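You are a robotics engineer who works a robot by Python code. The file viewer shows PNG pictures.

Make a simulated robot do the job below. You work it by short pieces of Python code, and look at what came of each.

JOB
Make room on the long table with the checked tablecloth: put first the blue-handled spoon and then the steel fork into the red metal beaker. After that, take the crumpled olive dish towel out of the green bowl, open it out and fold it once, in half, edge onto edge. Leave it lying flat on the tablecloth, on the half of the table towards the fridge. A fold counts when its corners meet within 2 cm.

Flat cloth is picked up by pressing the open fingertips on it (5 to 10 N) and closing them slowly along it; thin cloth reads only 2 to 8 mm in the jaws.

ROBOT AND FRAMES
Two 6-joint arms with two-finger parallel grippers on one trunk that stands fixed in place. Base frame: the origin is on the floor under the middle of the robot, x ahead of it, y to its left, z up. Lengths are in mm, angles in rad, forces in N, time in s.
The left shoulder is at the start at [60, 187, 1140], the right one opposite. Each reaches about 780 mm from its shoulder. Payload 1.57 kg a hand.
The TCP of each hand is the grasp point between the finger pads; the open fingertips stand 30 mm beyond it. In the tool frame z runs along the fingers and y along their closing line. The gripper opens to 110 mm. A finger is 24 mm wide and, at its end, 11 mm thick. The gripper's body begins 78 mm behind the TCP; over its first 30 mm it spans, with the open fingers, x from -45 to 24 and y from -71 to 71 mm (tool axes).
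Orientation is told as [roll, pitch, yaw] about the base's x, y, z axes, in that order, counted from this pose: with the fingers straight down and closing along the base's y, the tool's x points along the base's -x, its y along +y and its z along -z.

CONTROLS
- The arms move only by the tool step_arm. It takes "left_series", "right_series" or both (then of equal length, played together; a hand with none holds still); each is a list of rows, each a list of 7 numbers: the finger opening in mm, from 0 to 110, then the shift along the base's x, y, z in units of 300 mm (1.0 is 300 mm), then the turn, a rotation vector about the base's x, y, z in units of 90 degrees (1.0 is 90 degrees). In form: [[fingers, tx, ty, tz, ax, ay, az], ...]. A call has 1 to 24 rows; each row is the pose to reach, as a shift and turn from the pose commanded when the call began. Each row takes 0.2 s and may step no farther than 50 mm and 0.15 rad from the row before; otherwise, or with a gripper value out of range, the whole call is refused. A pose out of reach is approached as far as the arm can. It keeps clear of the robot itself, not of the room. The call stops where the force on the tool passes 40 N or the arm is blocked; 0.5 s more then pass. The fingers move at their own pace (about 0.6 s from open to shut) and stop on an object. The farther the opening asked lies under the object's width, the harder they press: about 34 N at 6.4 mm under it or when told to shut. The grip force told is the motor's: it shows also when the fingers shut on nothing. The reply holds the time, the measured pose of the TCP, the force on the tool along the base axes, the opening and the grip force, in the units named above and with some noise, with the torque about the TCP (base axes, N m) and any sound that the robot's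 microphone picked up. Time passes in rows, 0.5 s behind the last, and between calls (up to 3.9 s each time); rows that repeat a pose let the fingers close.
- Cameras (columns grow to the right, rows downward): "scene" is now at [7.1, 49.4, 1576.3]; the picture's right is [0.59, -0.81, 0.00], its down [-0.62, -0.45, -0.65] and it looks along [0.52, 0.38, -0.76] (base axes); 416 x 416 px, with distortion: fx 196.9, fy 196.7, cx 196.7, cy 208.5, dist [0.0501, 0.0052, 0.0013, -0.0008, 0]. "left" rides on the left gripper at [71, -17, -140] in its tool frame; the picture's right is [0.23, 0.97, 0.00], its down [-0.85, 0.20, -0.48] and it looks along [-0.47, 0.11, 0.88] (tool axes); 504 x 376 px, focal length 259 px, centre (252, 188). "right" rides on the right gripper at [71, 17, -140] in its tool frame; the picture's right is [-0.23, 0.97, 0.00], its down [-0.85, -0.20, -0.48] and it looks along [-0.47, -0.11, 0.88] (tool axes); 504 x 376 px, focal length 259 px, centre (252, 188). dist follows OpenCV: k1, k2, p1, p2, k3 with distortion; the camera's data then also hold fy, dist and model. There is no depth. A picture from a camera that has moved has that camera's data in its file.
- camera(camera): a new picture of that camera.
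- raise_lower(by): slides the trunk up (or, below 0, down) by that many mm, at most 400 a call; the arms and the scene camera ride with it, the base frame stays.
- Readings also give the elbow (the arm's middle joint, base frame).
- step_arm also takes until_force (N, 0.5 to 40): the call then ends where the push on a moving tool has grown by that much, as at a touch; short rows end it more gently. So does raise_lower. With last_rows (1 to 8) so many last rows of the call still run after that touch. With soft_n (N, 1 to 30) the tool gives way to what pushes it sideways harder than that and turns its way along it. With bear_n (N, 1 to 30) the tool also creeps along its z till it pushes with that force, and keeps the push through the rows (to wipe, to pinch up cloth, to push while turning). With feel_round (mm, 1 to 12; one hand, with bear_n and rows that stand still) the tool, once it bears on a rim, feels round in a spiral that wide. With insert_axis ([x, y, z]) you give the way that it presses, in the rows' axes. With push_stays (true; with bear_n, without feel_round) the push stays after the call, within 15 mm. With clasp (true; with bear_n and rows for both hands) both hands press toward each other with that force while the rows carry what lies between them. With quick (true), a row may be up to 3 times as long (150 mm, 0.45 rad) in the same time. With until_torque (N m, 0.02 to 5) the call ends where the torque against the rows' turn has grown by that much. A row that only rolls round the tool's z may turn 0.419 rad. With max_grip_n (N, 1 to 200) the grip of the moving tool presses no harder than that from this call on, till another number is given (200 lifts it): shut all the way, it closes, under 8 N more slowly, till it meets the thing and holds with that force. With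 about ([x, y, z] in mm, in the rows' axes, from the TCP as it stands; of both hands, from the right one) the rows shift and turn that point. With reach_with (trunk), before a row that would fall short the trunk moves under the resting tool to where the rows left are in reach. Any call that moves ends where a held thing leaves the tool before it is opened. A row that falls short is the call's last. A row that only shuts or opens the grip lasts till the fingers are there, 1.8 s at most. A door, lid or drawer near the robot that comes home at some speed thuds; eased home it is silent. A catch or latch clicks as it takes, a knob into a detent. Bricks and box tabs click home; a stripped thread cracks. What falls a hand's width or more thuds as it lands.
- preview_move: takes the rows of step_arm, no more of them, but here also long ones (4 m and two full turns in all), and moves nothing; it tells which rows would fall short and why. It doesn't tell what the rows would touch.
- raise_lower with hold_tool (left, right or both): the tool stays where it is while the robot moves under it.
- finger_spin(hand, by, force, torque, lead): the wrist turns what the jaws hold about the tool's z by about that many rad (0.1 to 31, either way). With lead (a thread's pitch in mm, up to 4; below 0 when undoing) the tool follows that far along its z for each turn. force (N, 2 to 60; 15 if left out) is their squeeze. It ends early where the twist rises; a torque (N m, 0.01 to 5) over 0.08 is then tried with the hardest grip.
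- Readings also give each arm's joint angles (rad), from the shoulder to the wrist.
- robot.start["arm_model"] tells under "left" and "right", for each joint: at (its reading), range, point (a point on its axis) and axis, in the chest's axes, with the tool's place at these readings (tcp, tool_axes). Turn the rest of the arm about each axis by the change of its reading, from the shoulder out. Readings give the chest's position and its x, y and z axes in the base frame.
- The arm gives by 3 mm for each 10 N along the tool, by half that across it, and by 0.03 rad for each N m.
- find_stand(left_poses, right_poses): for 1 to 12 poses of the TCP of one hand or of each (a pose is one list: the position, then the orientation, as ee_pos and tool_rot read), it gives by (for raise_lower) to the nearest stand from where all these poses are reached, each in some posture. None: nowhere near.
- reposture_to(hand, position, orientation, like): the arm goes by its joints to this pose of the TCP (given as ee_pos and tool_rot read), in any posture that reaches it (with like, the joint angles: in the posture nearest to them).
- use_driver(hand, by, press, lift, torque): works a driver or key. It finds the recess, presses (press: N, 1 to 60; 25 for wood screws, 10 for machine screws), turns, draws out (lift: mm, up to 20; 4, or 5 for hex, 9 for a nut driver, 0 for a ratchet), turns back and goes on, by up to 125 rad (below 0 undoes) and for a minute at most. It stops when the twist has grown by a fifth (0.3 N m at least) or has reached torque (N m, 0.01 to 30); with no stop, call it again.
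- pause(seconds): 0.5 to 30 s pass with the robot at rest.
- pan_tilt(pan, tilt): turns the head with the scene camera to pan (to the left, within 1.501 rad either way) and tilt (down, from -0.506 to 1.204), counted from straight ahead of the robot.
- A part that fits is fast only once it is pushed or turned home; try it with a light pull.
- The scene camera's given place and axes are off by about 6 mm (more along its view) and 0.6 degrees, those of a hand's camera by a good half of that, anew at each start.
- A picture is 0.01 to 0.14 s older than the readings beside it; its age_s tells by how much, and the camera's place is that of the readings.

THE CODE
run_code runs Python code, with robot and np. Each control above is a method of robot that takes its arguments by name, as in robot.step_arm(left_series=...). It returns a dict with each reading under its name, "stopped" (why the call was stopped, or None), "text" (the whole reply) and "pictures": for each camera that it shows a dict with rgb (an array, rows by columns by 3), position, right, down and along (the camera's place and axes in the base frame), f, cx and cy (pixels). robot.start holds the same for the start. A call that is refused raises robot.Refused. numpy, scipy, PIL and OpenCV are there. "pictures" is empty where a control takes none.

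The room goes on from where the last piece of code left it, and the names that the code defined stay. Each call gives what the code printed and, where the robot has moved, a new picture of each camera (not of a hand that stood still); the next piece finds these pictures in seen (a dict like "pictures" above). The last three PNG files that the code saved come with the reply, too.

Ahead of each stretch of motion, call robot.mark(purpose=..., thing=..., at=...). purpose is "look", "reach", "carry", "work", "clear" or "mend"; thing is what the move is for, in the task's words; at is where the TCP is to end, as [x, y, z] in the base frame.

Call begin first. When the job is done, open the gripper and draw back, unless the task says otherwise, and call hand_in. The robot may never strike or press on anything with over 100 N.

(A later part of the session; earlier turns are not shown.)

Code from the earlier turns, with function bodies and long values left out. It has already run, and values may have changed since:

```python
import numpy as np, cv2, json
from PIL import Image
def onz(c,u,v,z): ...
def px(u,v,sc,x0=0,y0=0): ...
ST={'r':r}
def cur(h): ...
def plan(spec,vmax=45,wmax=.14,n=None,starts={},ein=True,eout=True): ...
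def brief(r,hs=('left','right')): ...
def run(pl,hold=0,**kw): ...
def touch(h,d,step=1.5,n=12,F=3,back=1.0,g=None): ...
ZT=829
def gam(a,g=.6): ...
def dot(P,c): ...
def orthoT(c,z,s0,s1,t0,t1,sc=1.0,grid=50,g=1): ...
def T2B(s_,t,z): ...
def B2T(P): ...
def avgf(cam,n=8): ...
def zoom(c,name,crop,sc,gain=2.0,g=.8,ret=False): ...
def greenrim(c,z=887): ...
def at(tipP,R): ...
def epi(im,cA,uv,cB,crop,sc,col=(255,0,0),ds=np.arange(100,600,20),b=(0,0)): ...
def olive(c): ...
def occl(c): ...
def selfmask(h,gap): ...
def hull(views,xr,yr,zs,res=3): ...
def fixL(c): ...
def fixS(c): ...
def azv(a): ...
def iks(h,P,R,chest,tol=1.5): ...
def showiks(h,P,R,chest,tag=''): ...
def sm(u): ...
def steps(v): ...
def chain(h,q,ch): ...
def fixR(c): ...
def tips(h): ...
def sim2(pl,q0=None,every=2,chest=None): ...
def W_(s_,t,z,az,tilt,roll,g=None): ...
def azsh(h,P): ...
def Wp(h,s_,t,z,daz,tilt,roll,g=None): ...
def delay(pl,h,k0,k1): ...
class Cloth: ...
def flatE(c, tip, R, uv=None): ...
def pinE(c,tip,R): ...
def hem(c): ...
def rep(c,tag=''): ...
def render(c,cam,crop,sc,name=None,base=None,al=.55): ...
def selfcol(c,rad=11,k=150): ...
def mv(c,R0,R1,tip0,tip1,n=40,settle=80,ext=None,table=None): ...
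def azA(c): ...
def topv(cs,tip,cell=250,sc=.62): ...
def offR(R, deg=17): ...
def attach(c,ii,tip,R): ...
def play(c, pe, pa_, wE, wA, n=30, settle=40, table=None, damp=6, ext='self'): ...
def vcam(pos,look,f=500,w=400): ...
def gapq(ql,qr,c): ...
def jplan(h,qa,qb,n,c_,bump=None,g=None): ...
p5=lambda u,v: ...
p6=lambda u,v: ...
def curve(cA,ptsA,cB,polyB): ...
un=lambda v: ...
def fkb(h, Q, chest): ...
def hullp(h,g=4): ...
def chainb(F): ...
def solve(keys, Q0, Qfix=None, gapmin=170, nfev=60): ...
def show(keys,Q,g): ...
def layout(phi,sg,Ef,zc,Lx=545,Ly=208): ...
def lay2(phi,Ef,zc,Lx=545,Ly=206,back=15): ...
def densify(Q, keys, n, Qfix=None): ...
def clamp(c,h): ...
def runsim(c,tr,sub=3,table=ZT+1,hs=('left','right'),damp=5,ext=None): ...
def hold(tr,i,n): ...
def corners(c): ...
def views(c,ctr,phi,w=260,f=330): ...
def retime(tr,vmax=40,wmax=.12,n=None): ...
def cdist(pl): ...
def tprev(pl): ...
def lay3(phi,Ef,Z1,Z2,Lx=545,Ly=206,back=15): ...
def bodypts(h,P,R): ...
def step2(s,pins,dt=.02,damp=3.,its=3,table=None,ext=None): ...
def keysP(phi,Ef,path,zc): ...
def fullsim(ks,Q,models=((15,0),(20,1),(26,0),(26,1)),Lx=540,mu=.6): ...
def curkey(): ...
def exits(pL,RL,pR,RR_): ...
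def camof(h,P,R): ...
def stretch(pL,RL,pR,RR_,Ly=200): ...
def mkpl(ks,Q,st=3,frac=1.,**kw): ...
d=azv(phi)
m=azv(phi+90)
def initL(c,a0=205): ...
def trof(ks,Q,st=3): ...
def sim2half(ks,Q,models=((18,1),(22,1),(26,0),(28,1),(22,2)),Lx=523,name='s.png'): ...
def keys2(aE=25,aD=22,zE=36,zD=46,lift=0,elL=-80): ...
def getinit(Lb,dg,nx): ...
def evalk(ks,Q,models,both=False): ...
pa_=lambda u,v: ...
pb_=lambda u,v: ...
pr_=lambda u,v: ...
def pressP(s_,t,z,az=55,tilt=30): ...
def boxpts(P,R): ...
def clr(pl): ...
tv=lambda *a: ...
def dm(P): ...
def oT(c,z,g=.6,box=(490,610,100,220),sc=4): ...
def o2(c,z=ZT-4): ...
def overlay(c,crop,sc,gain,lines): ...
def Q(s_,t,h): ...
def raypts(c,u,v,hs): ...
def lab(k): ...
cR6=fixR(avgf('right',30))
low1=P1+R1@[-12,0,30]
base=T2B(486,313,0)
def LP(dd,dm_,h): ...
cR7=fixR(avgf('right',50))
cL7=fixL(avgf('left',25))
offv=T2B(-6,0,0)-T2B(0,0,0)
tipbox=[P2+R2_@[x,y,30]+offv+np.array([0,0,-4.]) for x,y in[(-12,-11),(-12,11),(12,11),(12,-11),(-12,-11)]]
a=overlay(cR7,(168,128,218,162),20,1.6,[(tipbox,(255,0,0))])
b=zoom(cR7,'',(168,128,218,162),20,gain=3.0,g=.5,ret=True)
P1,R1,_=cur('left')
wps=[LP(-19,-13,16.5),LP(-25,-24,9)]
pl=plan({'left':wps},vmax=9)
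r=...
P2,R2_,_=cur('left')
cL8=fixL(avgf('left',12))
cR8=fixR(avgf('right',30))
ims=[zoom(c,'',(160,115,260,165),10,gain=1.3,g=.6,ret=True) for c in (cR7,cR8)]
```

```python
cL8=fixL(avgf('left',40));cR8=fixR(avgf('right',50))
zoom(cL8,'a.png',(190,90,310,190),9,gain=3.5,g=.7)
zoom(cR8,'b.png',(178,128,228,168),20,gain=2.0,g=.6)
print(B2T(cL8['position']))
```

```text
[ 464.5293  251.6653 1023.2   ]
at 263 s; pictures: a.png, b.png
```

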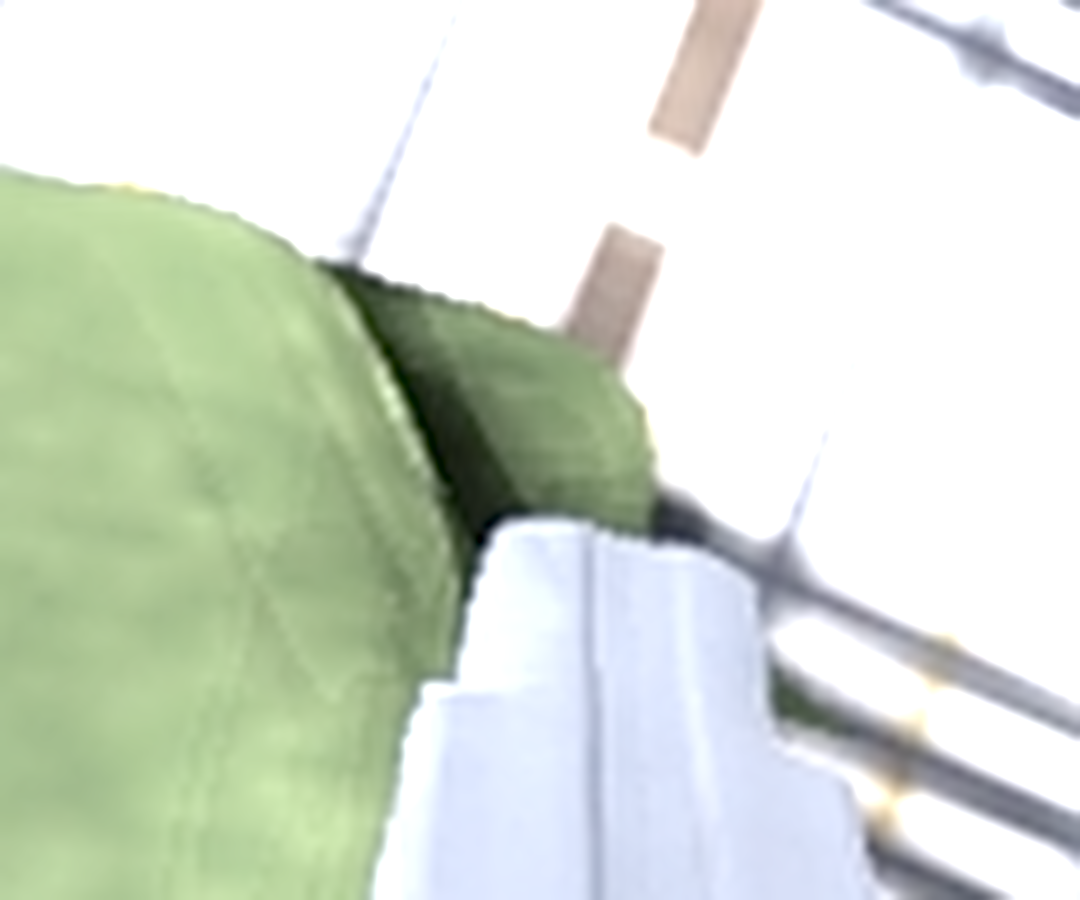

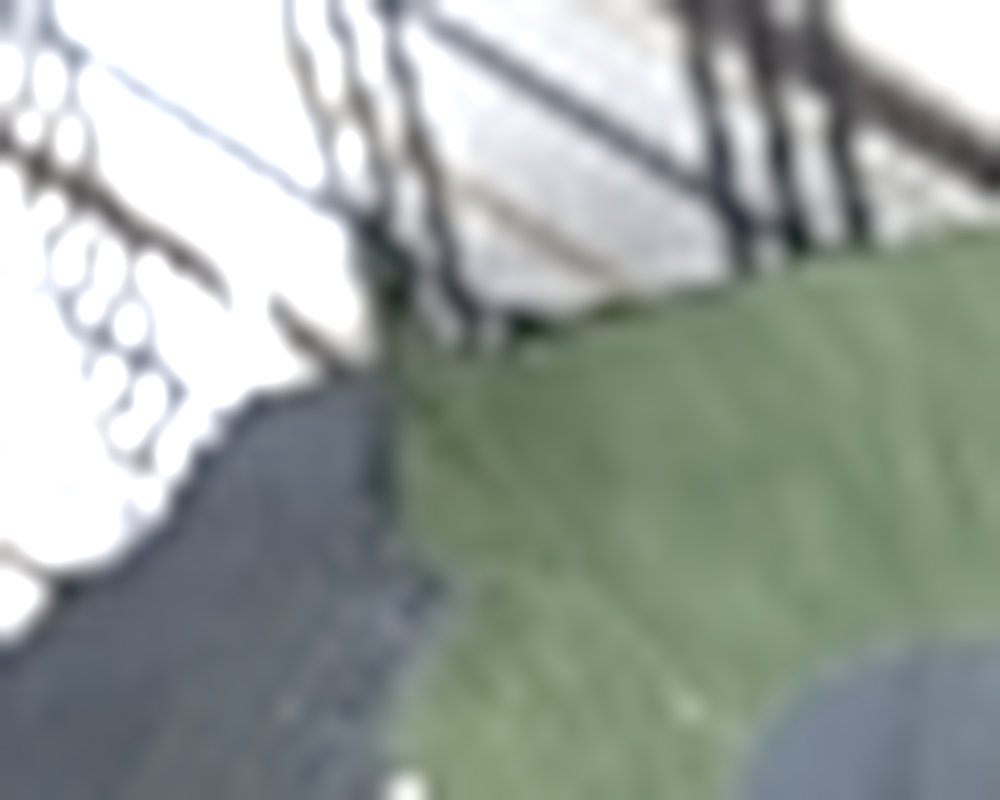

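```python
v=-24*d-8*m
rows=[[2,*((v*k+np.array([0,0,0.1]))/300),0,0,0] for k in (.1,.3,.55,.78,.93,1)]
r=robot.step_arm(left_series=[list(map(float,x)) for x in rows]);ST['r']=r;brief(r,['left'])
P2,R2_,_=cur('left');print(B2T(P2+R2_@[-12,0,30]))
cL9=fixL(avgf('left',30));cR9=fixR(avgf('right',30))
ims=[zoom(c,'',(160,115,260,185),10,gain=1.3,g=.6,ret=True) for c in (cR8,cR9)]
Image.fromarray(np.vstack(ims)).save('a.png')
zoom(cL9,'b.png',(180,70,340,230),6,gain=3.0,g=.7)
Image.fromarray(np.hstack([orthoT(c,ZT-4,380,560,200,380,sc=3.6,grid=20,g=.6) for c in (cL8,cL9)])).save('c.png')
```

```text
t 264.6 stopped: None
  left [584.5, 411.3, 866.5] [0.0, 0.608, -2.185] F [1.0, -1.5, 1.4] gap 0.0 grip 26.6 q [0.241, 1.26, 0.0, 1.257, -1.243, 0.41, -1.306]
   left joints allow a turn about the tool's z of: [1.745, -4.363] | chest position: [3.4, 1.6, 1194.8]
[450.09222813 266.43278761 835.02151239]
at 265 s; pictures: scene, left, a.png, b.png, c.png
```

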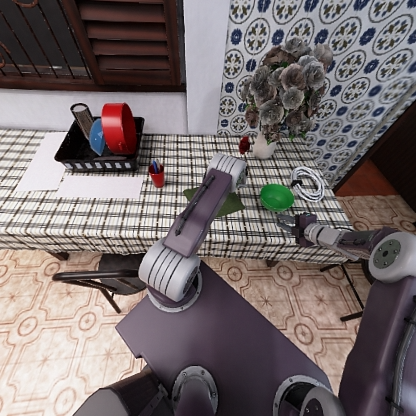

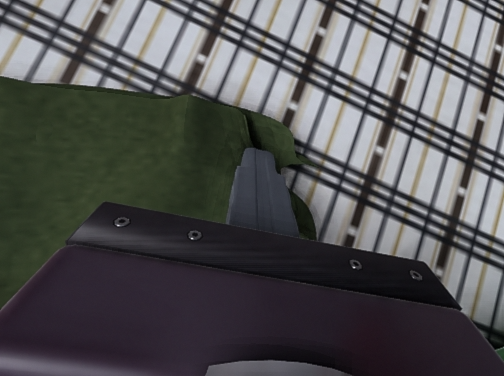

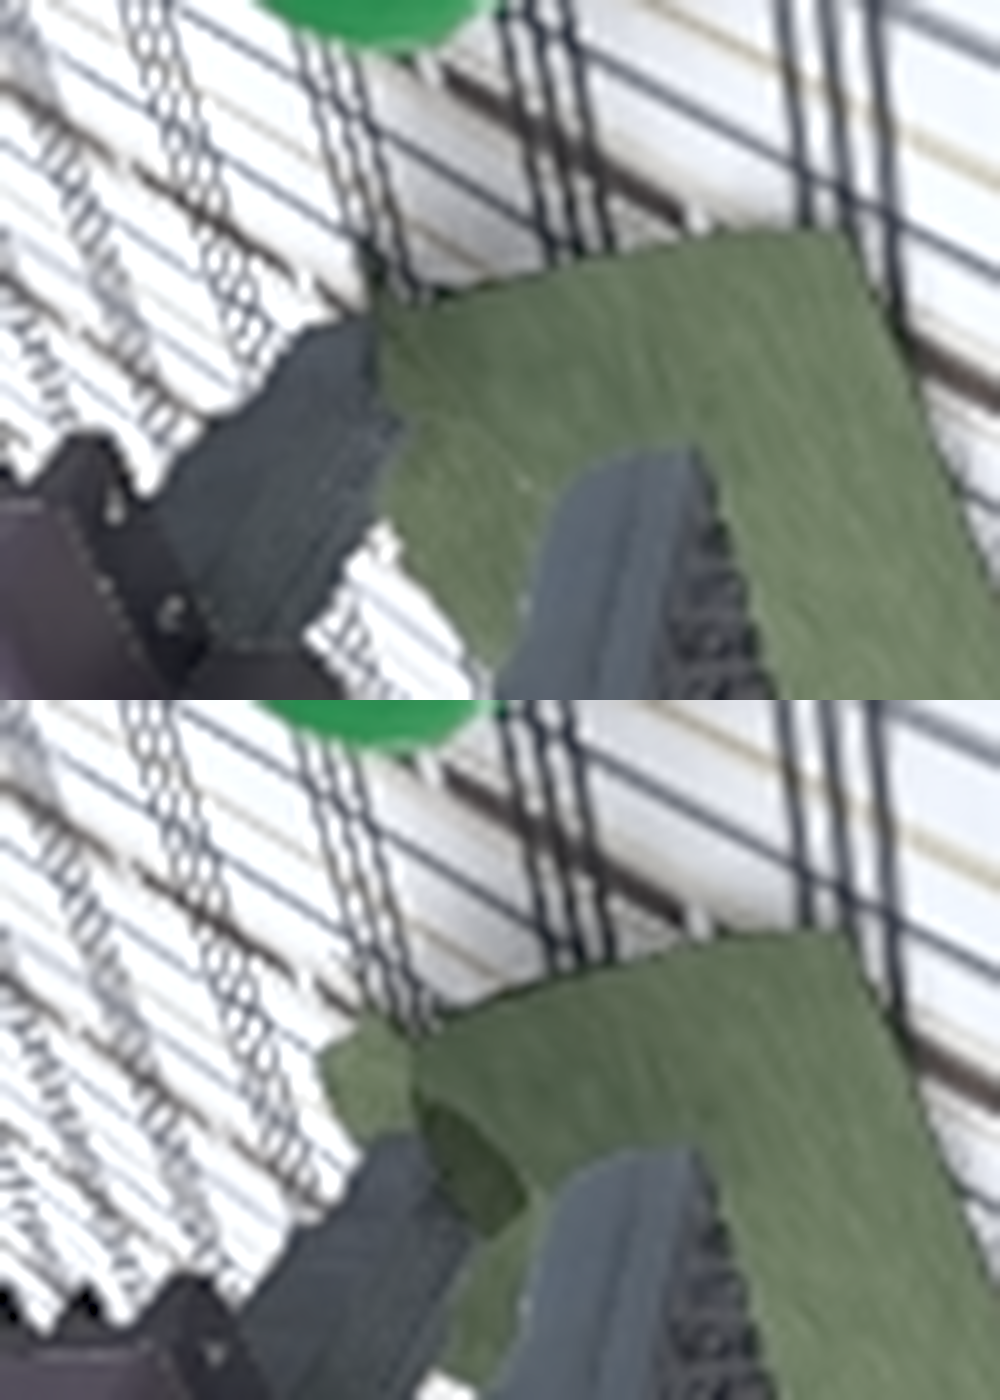

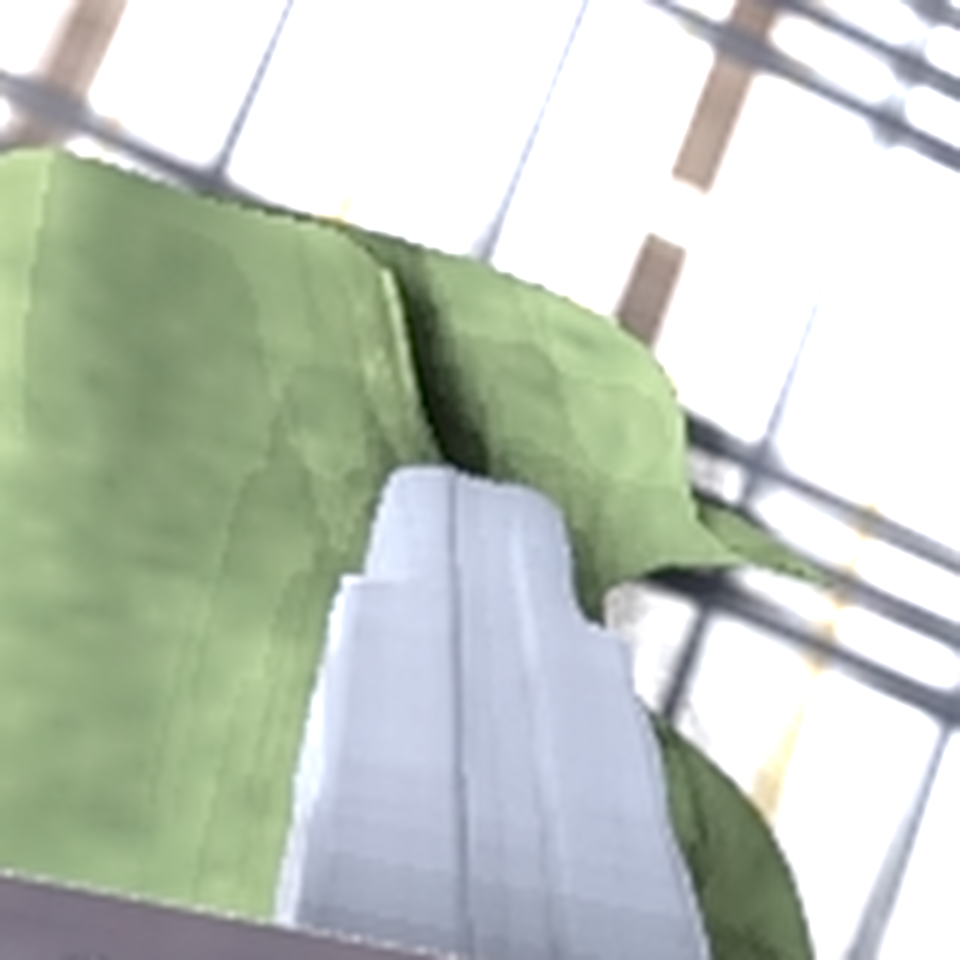

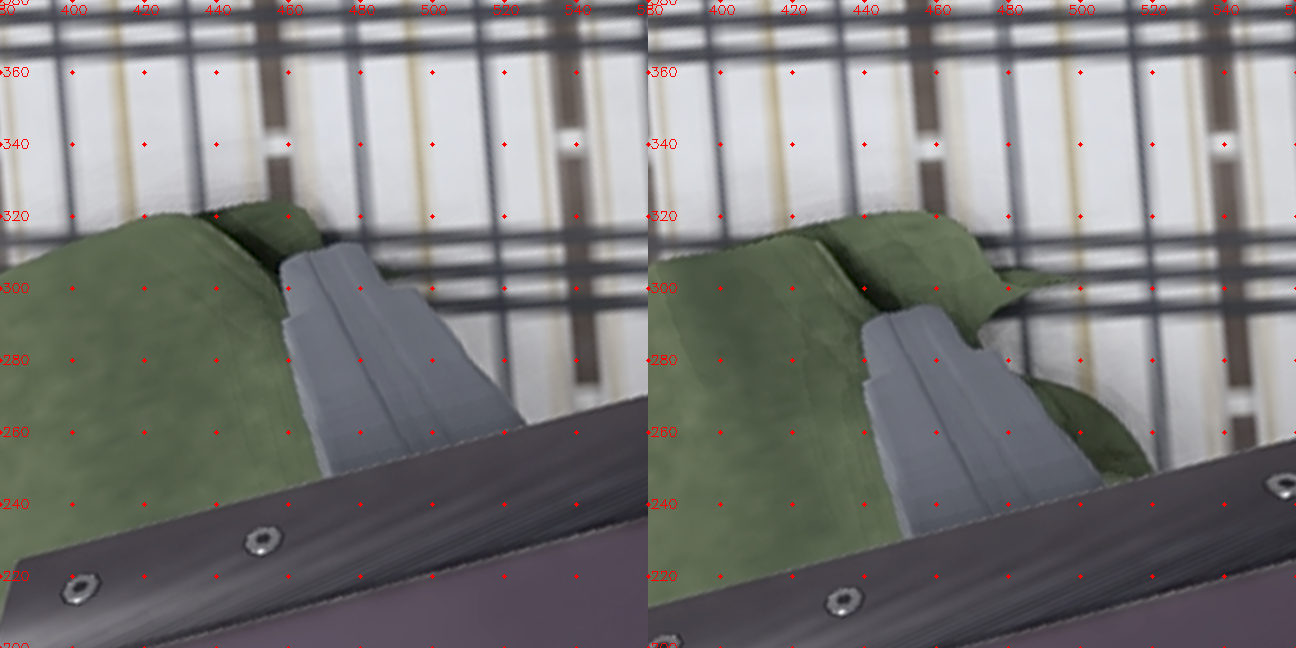

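```python
cL9=fixL(avgf('left',50));cR9=fixR(avgf('right',50))
zoom(cL9,'a.png',(230,100,340,240),8,gain=1.35,g=.55)
zoom(cR9,'b.png',(178,128,228,178),20,gain=1.3,g=.55)
print(B2T(cL9['position']))
```

```text
[ 445.6472  234.3595 1022.4   ]
at 265 s; pictures: a.png, b.png
```

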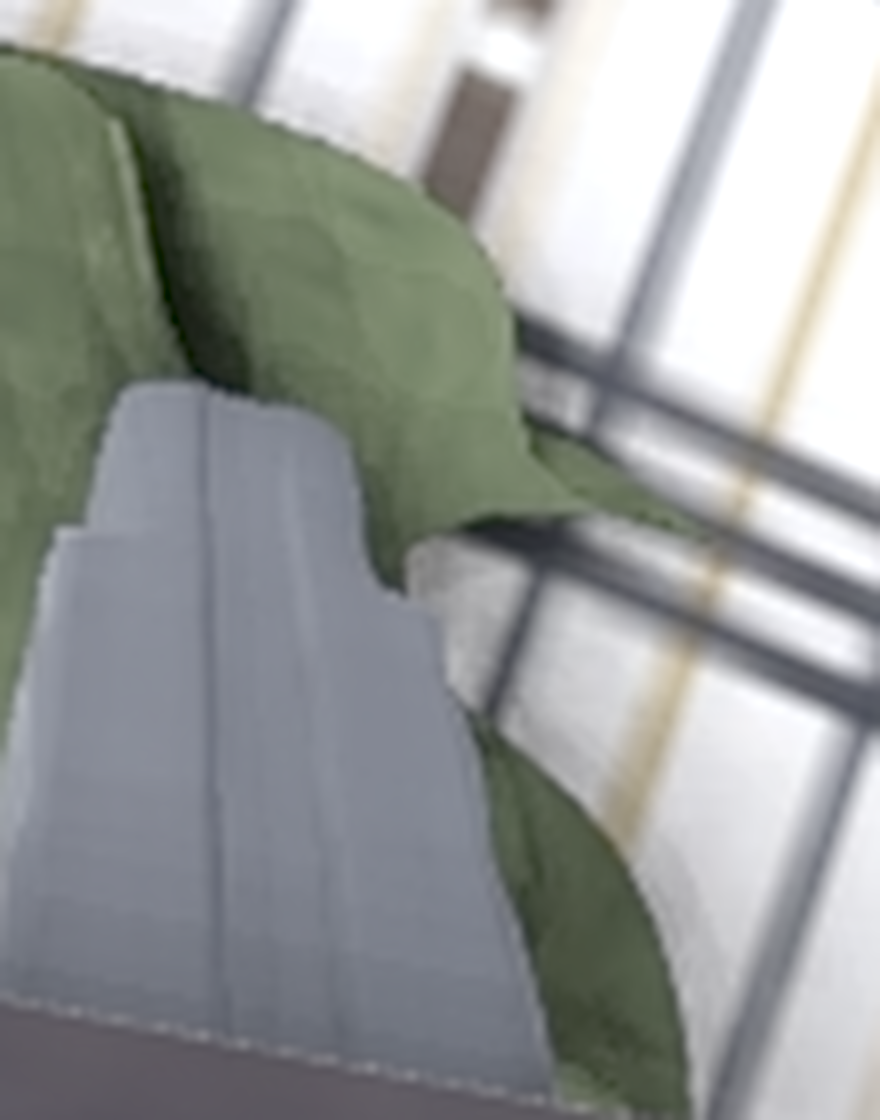

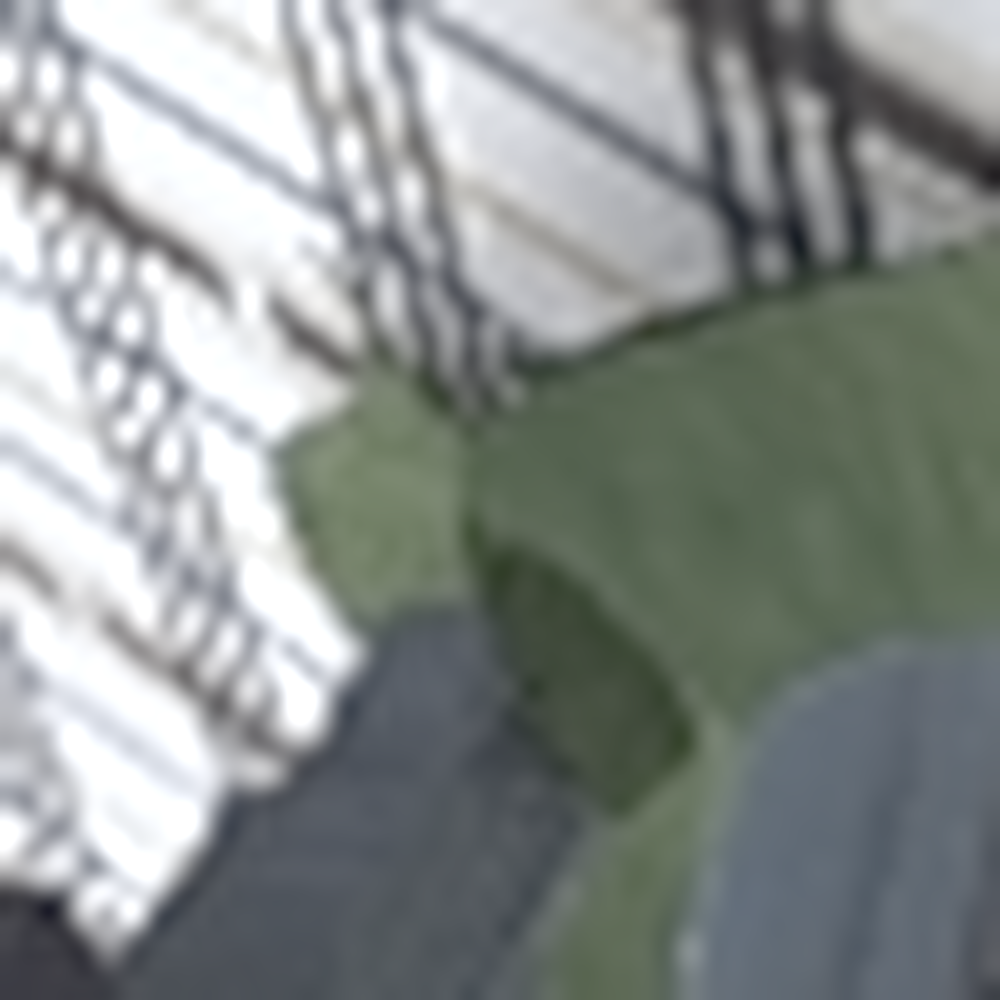

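```python
def rays(c,pts,sc,x0,y0,off=(0,0),hs=(0,5,10,15,20,25)):
    for nm,(u,v) in pts.items():
        uu,vv=px(u,v,sc,x0,y0)
        print(nm,[tuple((B2T(onz(c,uu,vv,ZT-4+h))[:2]+np.array(off)).round(0).astype(int).tolist()) for h in hs])
print('left');rays(cL9,dict(far1=(250,105),far2=(420,185),crest=(490,260),down=(525,440),pt=(600,510),tip=(715,535),fe1=(480,520),notch=(410,550),b1=(480,715),b2=(620,860),b3=(690,1080),upper1=(115,120),upper2=(190,380)),8,230,100)
print('right');rays(cR9,dict(leftv=(275,455),topv=(380,360),v3=(470,420),v4=(360,640),ridge=(465,520),ridge2=(520,380),dark1=(690,740),dark2=(620,810)),20,178,128,off=(5,0))
```

```text
left
far1 [(438, 321), (438, 319), (438, 317), (438, 314), (439, 312), (439, 310)]
far2 [(457, 322), (456, 320), (456, 317), (456, 315), (455, 313), (455, 311)]
crest [(466, 318), (466, 316), (465, 314), (465, 312), (464, 310), (464, 307)]
down [(477, 303), (476, 301), (476, 300), (475, 298), (474, 296), (473, 294)]
pt [(487, 300), (486, 298), (485, 297), (484, 295), (483, 293), (482, 292)]
tip [(499, 303), (497, 301), (496, 300), (495, 298), (493, 296), (492, 294)]
fe1 [(476, 294), (476, 292), (475, 291), (474, 289), (473, 288), (473, 286)]
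notch [(471, 288), (471, 286), (470, 285), (469, 284), (469, 282), (468, 281)]
b1 [(485, 276), (484, 275), (483, 274), (482, 273), (481, 272), (480, 271)]
b2 [(503, 269), (502, 268), (500, 267), (499, 266), (498, 266), (496, 265)]
b3 [(519, 253), (517, 252), (515, 252), (513, 251), (511, 251), (509, 250)]
upper1 [(427, 313), (427, 311), (428, 309), (428, 307), (429, 305), (429, 303)]
upper2 [(445, 293), (445, 291), (445, 290), (445, 288), (445, 287), (445, 285)]
right
leftv [(435, 343), (445, 333), (454, 322), (463, 312), (472, 301), (482, 291)]
topv [(465, 313), (474, 304), (482, 294), (491, 284), (500, 274), (508, 265)]
v3 [(466, 298), (475, 288), (483, 279), (492, 270), (500, 260), (509, 251)]
v4 [(413, 335), (422, 325), (432, 315), (442, 305), (452, 294), (462, 284)]
ridge [(449, 304), (458, 295), (467, 285), (476, 276), (485, 266), (494, 257)]
ridge2 [(478, 286), (487, 277), (495, 268), (503, 259), (511, 250), (519, 241)]
dark1 [(441, 269), (450, 260), (459, 252), (468, 243), (477, 234), (486, 226)]
dark2 [(419, 286), (428, 277), (438, 268), (448, 259), (458, 250), (467, 241)]
at 265 s; pictures: none, as the robot has not moved
```

```python
P1,R1,_=cur('left')
Pn=P1+np.array([0,0,52.])-42*m+8*d
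robot.mark(purpose="mend",thing="olive dish towel (see the rucked far corner)",at=[float(x) for x in Pn])
pl=plan({'left':[(P1+np.array([0,0,20.])+5*m,R1,2),(P1+np.array([0,0,44.])-6*m,R1,2),(Pn,R1,2)]},vmax=20)
print(len(pl['left'][0]),tprev(pl))
r=run(pl)
cL10=fixL(avgf('left',40));cR10=fixR(avgf('right',40))
zoom(cL10,'a.png',(150,40,350,190),5,gain=1.5,g=.6)
zoom(cR10,'b.png',(170,120,260,190),11,gain=1.3,g=.55)
Image.fromarray(np.hstack([orthoT(c,ZT-4,380,560,200,380,sc=3.6,grid=20,g=.6) for c in (cL9,cL10)])).save('c.png')
print(B2T(cL10['position']))
```

```text
8 every row is in reach
t 266.5 stopped: None
  left [571.2, 369.9, 918.8] [-0.002, 0.608, -2.185] F [-0.5, -0.8, -0.3] gap 0.0 grip 26.9 q [0.157, 1.052, 0.0, 1.487, -1.255, 0.45, -1.216]
   left joints allow a turn about the tool's z of: [1.745, -4.189] | chest position: [3.4, 1.6, 1194.8]
[ 466.7082  195.7155 1076.7   ]
at 266 s; pictures: scene, left, a.png, b.png, c.png
```

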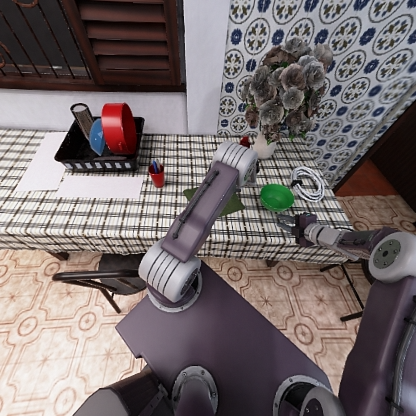

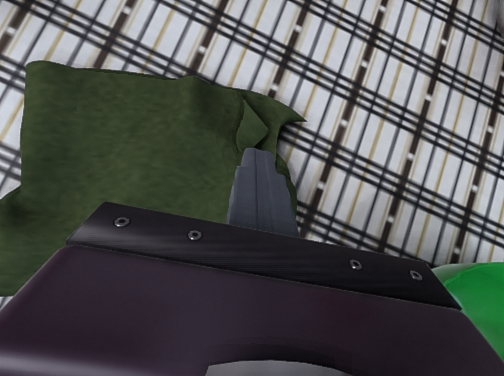

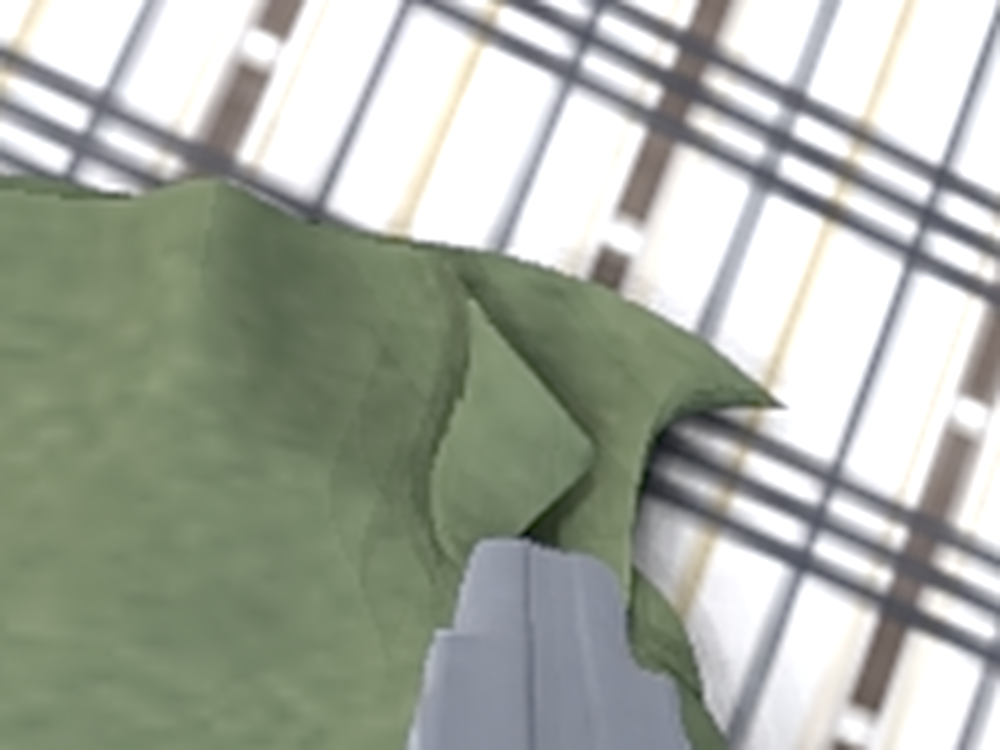

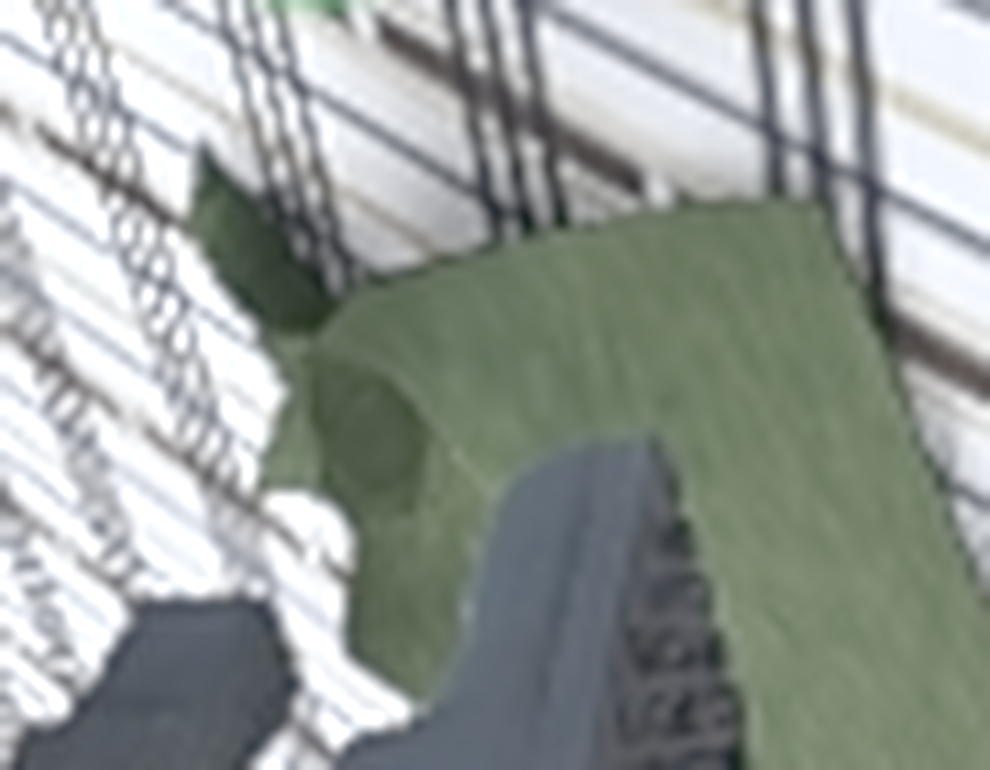

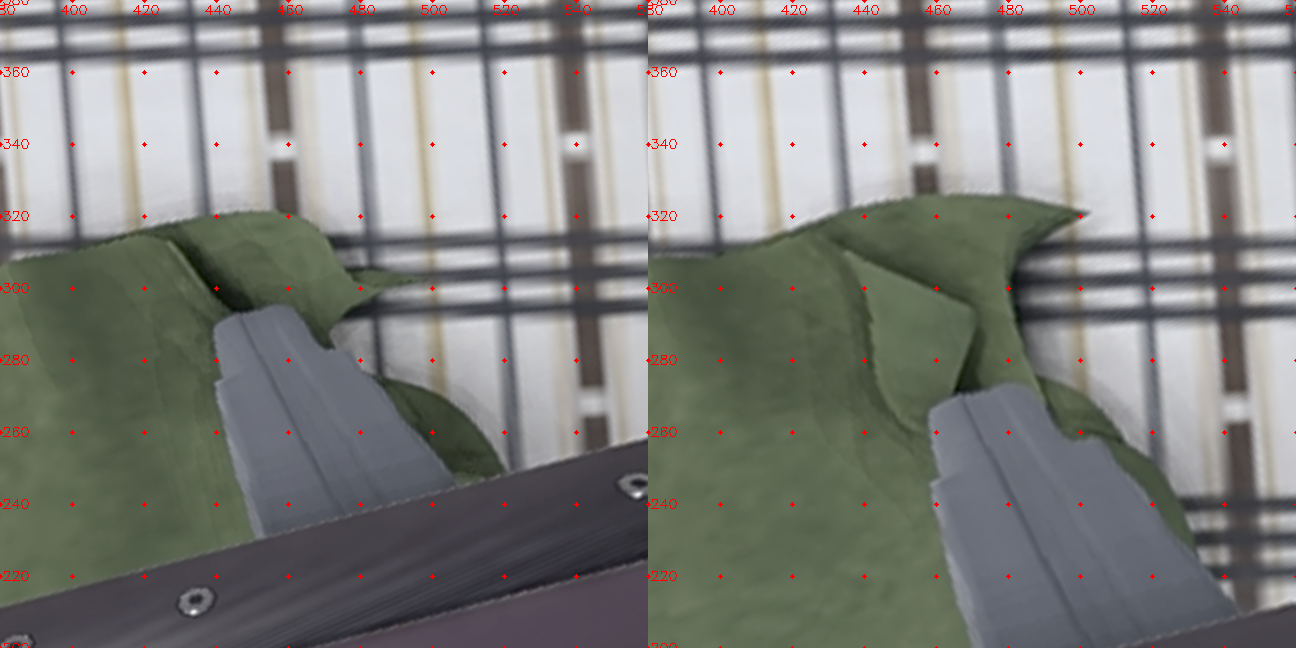

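```python
hs=(0,5,10,15,20,25,30,35)
print('left');rays(cL10,dict(tip=(788,406),fe1=(690,412),fe2=(648,455),fe3=(632,560),far1=(700,340),far2=(600,285),far3=(500,252),P1=(470,297),P2=(597,452),P3=(525,535),Pl=(432,480),ruck=(220,180),b1=(680,620)),5,150,40,hs=hs)
print('right');rays(cR10,dict(tip=(205,146),l1=(188,222),l2=(268,345),r1=(280,235),r2=(335,305),v=(285,385),flap=(260,488),f2=(350,540),ruck=(348,640),ridge=(312,370),ell=(425,430),ell2=(385,515)),11,170,120,off=(5,0),hs=hs)
zoom(cL10,'a.png',(220,75,320,185),9,gain=2.2,g=.8)
zoom(cR10,'b.png',(180,128,225,185),17,gain=2.2,g=.7)
```

```text
left
tip [(503, 322), (502, 319), (501, 317), (501, 314), (500, 312), (499, 309), (498, 307), (498, 304)]
fe1 [(485, 310), (485, 308), (484, 306), (484, 304), (483, 301), (483, 299), (483, 297), (482, 294)]
fe2 [(481, 298), (481, 296), (480, 294), (480, 292), (480, 290), (480, 288), (479, 286), (479, 284)]
fe3 [(487, 277), (487, 275), (486, 274), (486, 272), (486, 270), (485, 269), (485, 267), (484, 265)]
far1 [(480, 325), (480, 323), (480, 320), (479, 318), (479, 315), (479, 313), (479, 310), (478, 307)]
far2 [(457, 326), (457, 323), (457, 321), (457, 318), (458, 316), (458, 313), (458, 310), (458, 308)]
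far3 [(436, 322), (436, 320), (437, 317), (437, 315), (438, 312), (439, 310), (439, 307), (440, 305)]
P1 [(434, 311), (435, 308), (436, 306), (436, 304), (437, 301), (438, 299), (438, 297), (439, 295)]
P2 [(471, 294), (471, 292), (471, 290), (471, 288), (471, 286), (471, 284), (471, 282), (471, 280)]
P3 [(466, 271), (466, 270), (466, 268), (466, 267), (466, 265), (466, 264), (466, 262), (466, 261)]
Pl [(444, 273), (445, 271), (445, 270), (446, 268), (446, 267), (447, 265), (447, 264), (447, 262)]
ruck [(380, 308), (382, 306), (383, 304), (385, 301), (387, 299), (389, 297), (390, 295), (392, 293)]
b1 [(501, 270), (501, 269), (500, 267), (499, 266), (499, 264), (498, 263), (497, 261), (496, 260)]
right
tip [(487, 334), (495, 324), (503, 314), (511, 304), (519, 293), (527, 283), (535, 273), (543, 263)]
l1 [(461, 350), (469, 340), (478, 329), (486, 319), (495, 308), (504, 297), (512, 287), (521, 276)]
l2 [(440, 331), (450, 321), (459, 311), (468, 301), (477, 291), (486, 281), (495, 271), (504, 260)]
r1 [(477, 314), (485, 305), (493, 295), (502, 285), (510, 276), (518, 266), (526, 256), (534, 246)]
r2 [(468, 301), (477, 291), (485, 282), (494, 272), (502, 263), (510, 254), (519, 244), (527, 235)]
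v [(431, 329), (441, 319), (450, 309), (460, 299), (469, 289), (478, 279), (488, 268), (497, 258)]
flap [(387, 354), (398, 343), (408, 332), (419, 321), (429, 311), (440, 300), (450, 289), (461, 279)]
f2 [(395, 319), (405, 309), (415, 300), (426, 290), (436, 280), (446, 270), (457, 260), (467, 250)]
ruck [(355, 333), (366, 323), (377, 312), (389, 302), (400, 292), (411, 282), (423, 272), (434, 261)]
ridge [(443, 316), (452, 306), (461, 297), (470, 287), (479, 277), (489, 267), (498, 257), (507, 248)]
ell [(451, 279), (460, 270), (469, 261), (478, 252), (486, 243), (495, 235), (504, 226), (513, 217)]
ell2 [(414, 302), (423, 292), (433, 283), (443, 274), (453, 264), (463, 255), (473, 245), (482, 236)]
at 266 s; pictures: a.png, b.png
```

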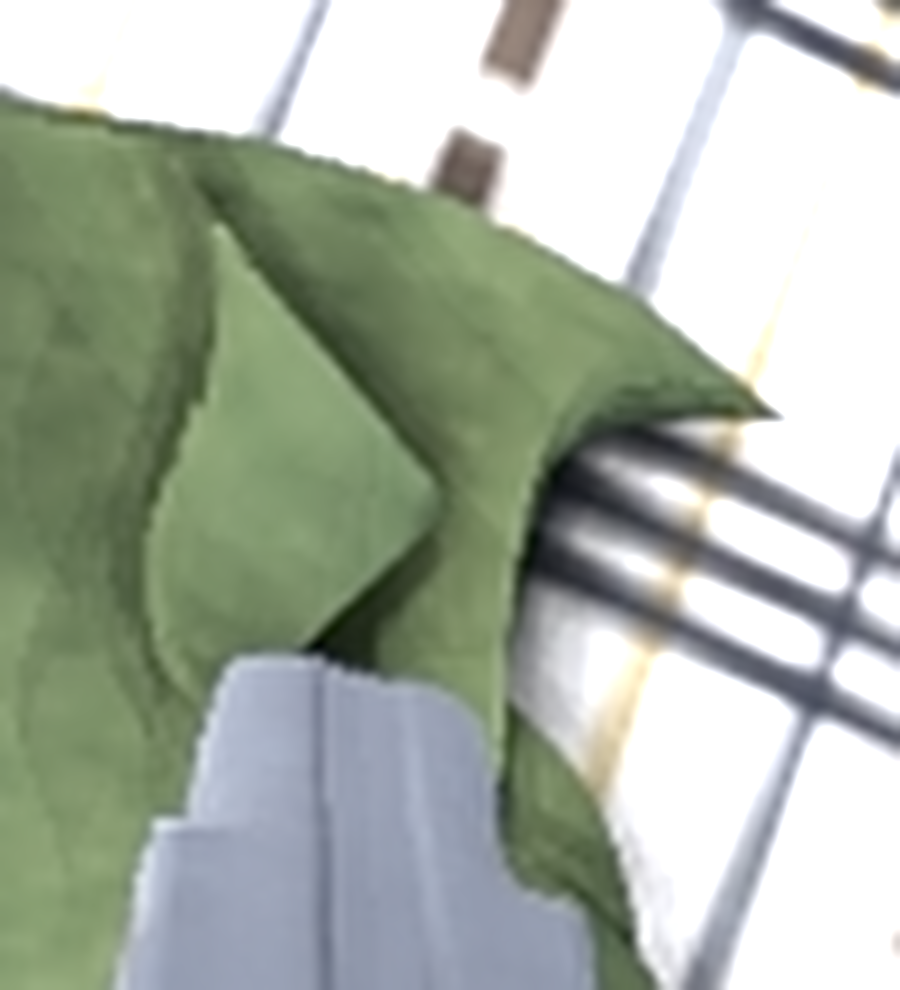

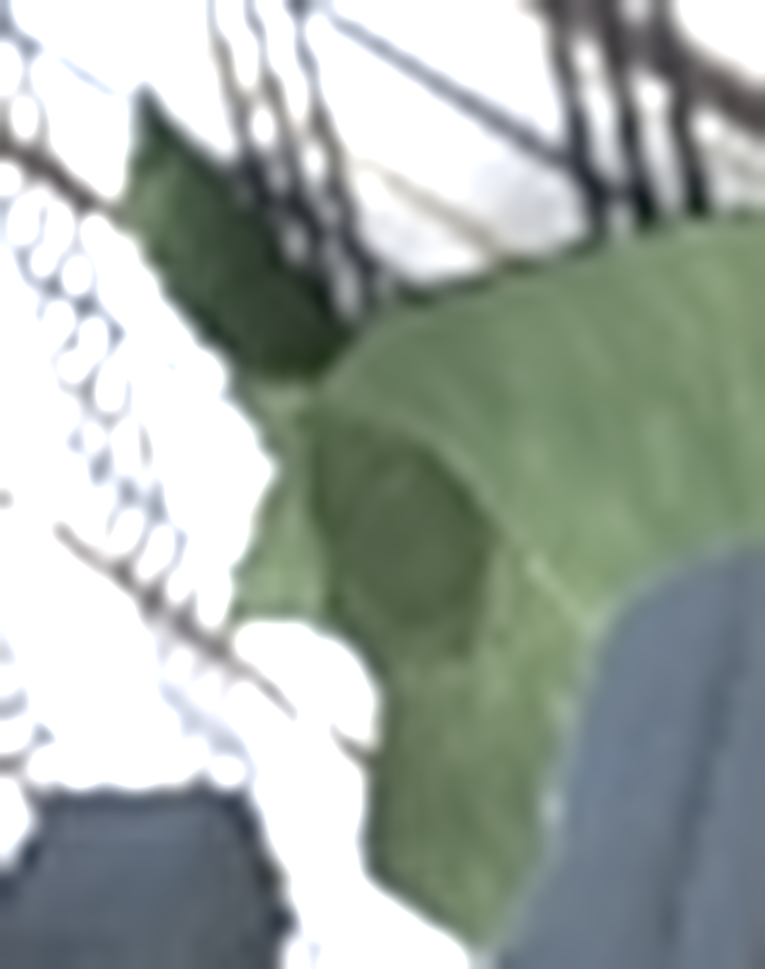

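```python
P1,R1,_=cur('left')
def TP(s_,t,h,g=2): return (T2B(s_,t,ZT+h)-R1@[-12,0,30],R1,g)
robot.mark(purpose="mend",thing="olive dish towel (stroke the lower far corner flat)",at=[float(x) for x in TP(478,332,2)[0]])
pl=plan({'left':[TP(482,290,48),TP(485,308,28),TP(484,311,15),TP(483,314,6.5)]},vmax=22)
print(len(pl['left'][0]),tprev(pl))
r=run(pl)
r=touch('left',[0,0,-1],step=1.2,n=9,F=2.2)
P2,R2_,_=cur('left');print(B2T(P2+R2_@[-12,0,30]))
cL11=fixL(avgf('left',20));cR11=fixR(avgf('right',20))
zoom(cL11,'a.png',(170,90,350,240),5,gain=1.6,g=.6)
zoom(cR11,'b.png',(170,120,260,190),11,gain=1.3,g=.55)
```

```text
9 every row is in reach
t 269.1 stopped: None
  left [644.2, 418.1, 865.4] [-0.002, 0.608, -2.185] F [0.9, 0.0, 0.3] gap 0.0 grip 26.1 q [0.225, 1.508, 0.0, 0.654, -0.716, 0.625, -1.892]
   left joints allow a turn about the tool's z of: [1.047, -4.887] | chest position: [3.6, 1.8, 1194.8]
t 270.8 stopped: stopped in row 6 (left hand): the force on the tool changed by as much as was asked; the commanded pose now lies on the row's line, as far along as the tool got
  left [643.0, 416.2, 861.9] [-0.002, 0.608, -2.185] F [0.5, 0.6, 1.3] gap 0.0 grip 26.2 q [0.223, 1.518, 0.0, 0.648, -0.721, 0.625, -1.887]
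   left joints allow a turn about the tool's z of: [1.047, -4.887] | chest position: [3.4, 1.6, 1194.8] | stopped in row 6 (left hand): the force on the tool changed by as much as was asked; the commanded pose now lies on the row's line, as far along as the tool got
[483.95970648 314.32561203 830.42156163]
at 271 s; pictures: scene, left, a.png, b.png
```

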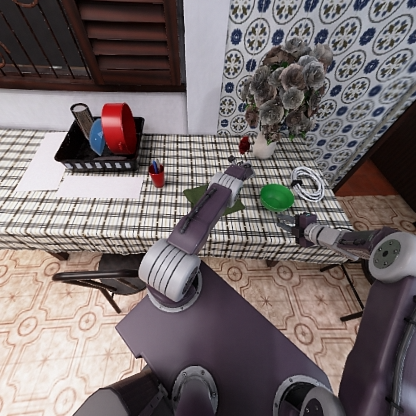

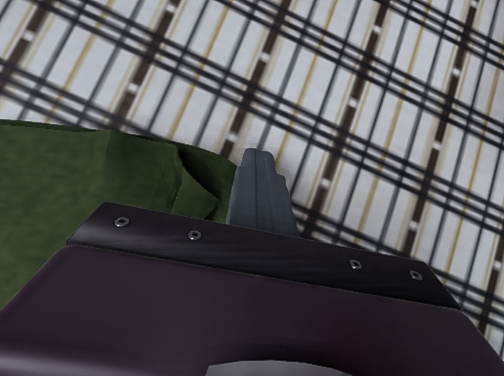

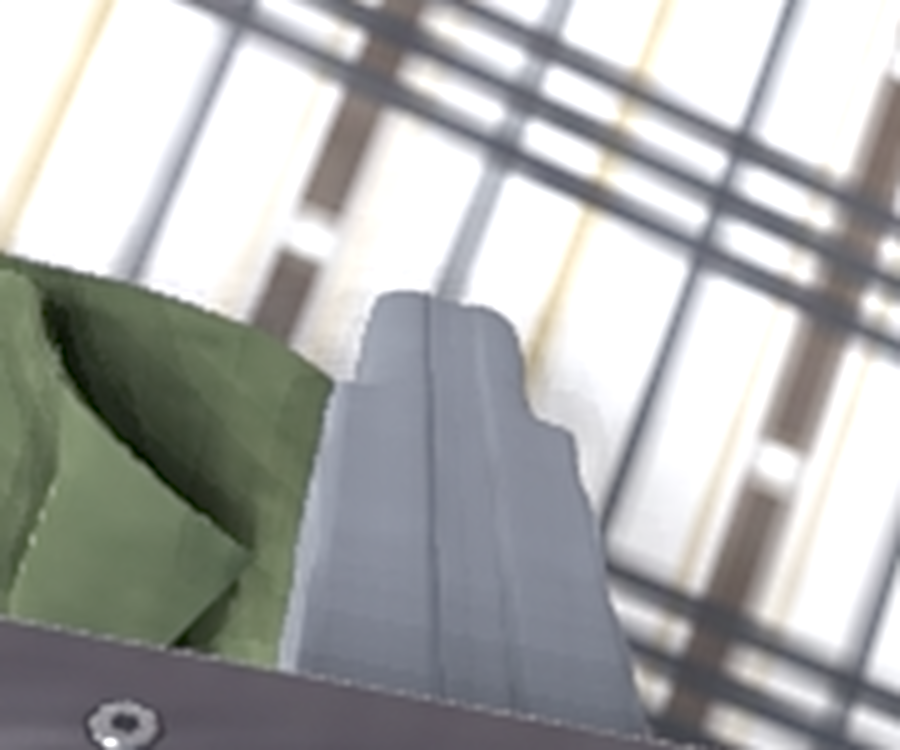

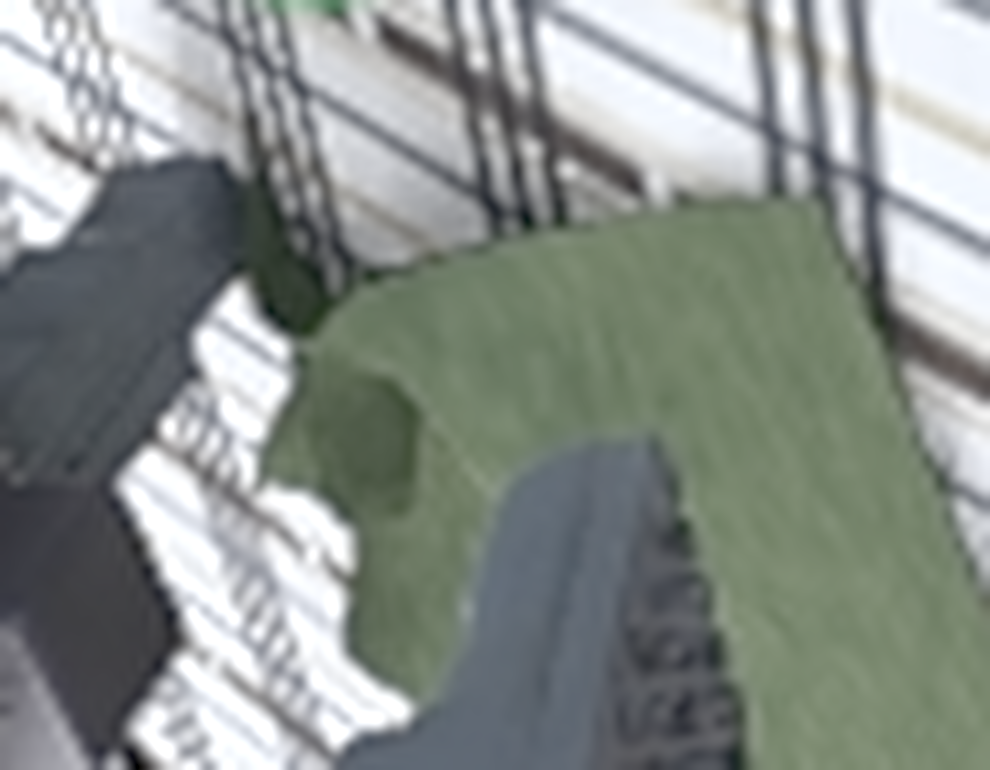

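```python
v=12*m
rows=[[2,*((v*k+np.array([0,0,-0.4]))/300),0,0,0] for k in (.12,.4,.7,.92,1)]
r=robot.step_arm(left_series=[list(map(float,x)) for x in rows]);ST['r']=r;brief(r,['left'])
P2,R2_,_=cur('left');print(B2T(P2+R2_@[-12,0,30]))
cL12=fixL(avgf('left',20));cR12=fixR(avgf('right',30))
Image.fromarray(np.hstack([orthoT(c,ZT-4,400,540,260,380,sc=3.6,grid=20,g=.6) for c in (cL10,cL11,cL12)])).save('a.png')
Image.fromarray(np.hstack([zoom(c,'',(175,122,220,172),12,gain=1.8,g=.6,ret=True) for c in (cR10,cR11,cR12)])).save('b.png')
```

```text
t 272.1 stopped: None
  left [649.5, 427.0, 862.3] [-0.003, 0.607, -2.186] F [0.1, -0.2, 0.6] gap 0.0 grip 26.9 q [0.241, 1.613, 0.0, 0.436, -0.62, 0.709, -2.025]
   left joints allow a turn about the tool's z of: [0.873, -5.061] | chest position: [3.4, 1.6, 1194.8]
[479.86969563 326.21712763 830.8143517 ]
at 272 s; pictures: scene, left, a.png, b.png
```

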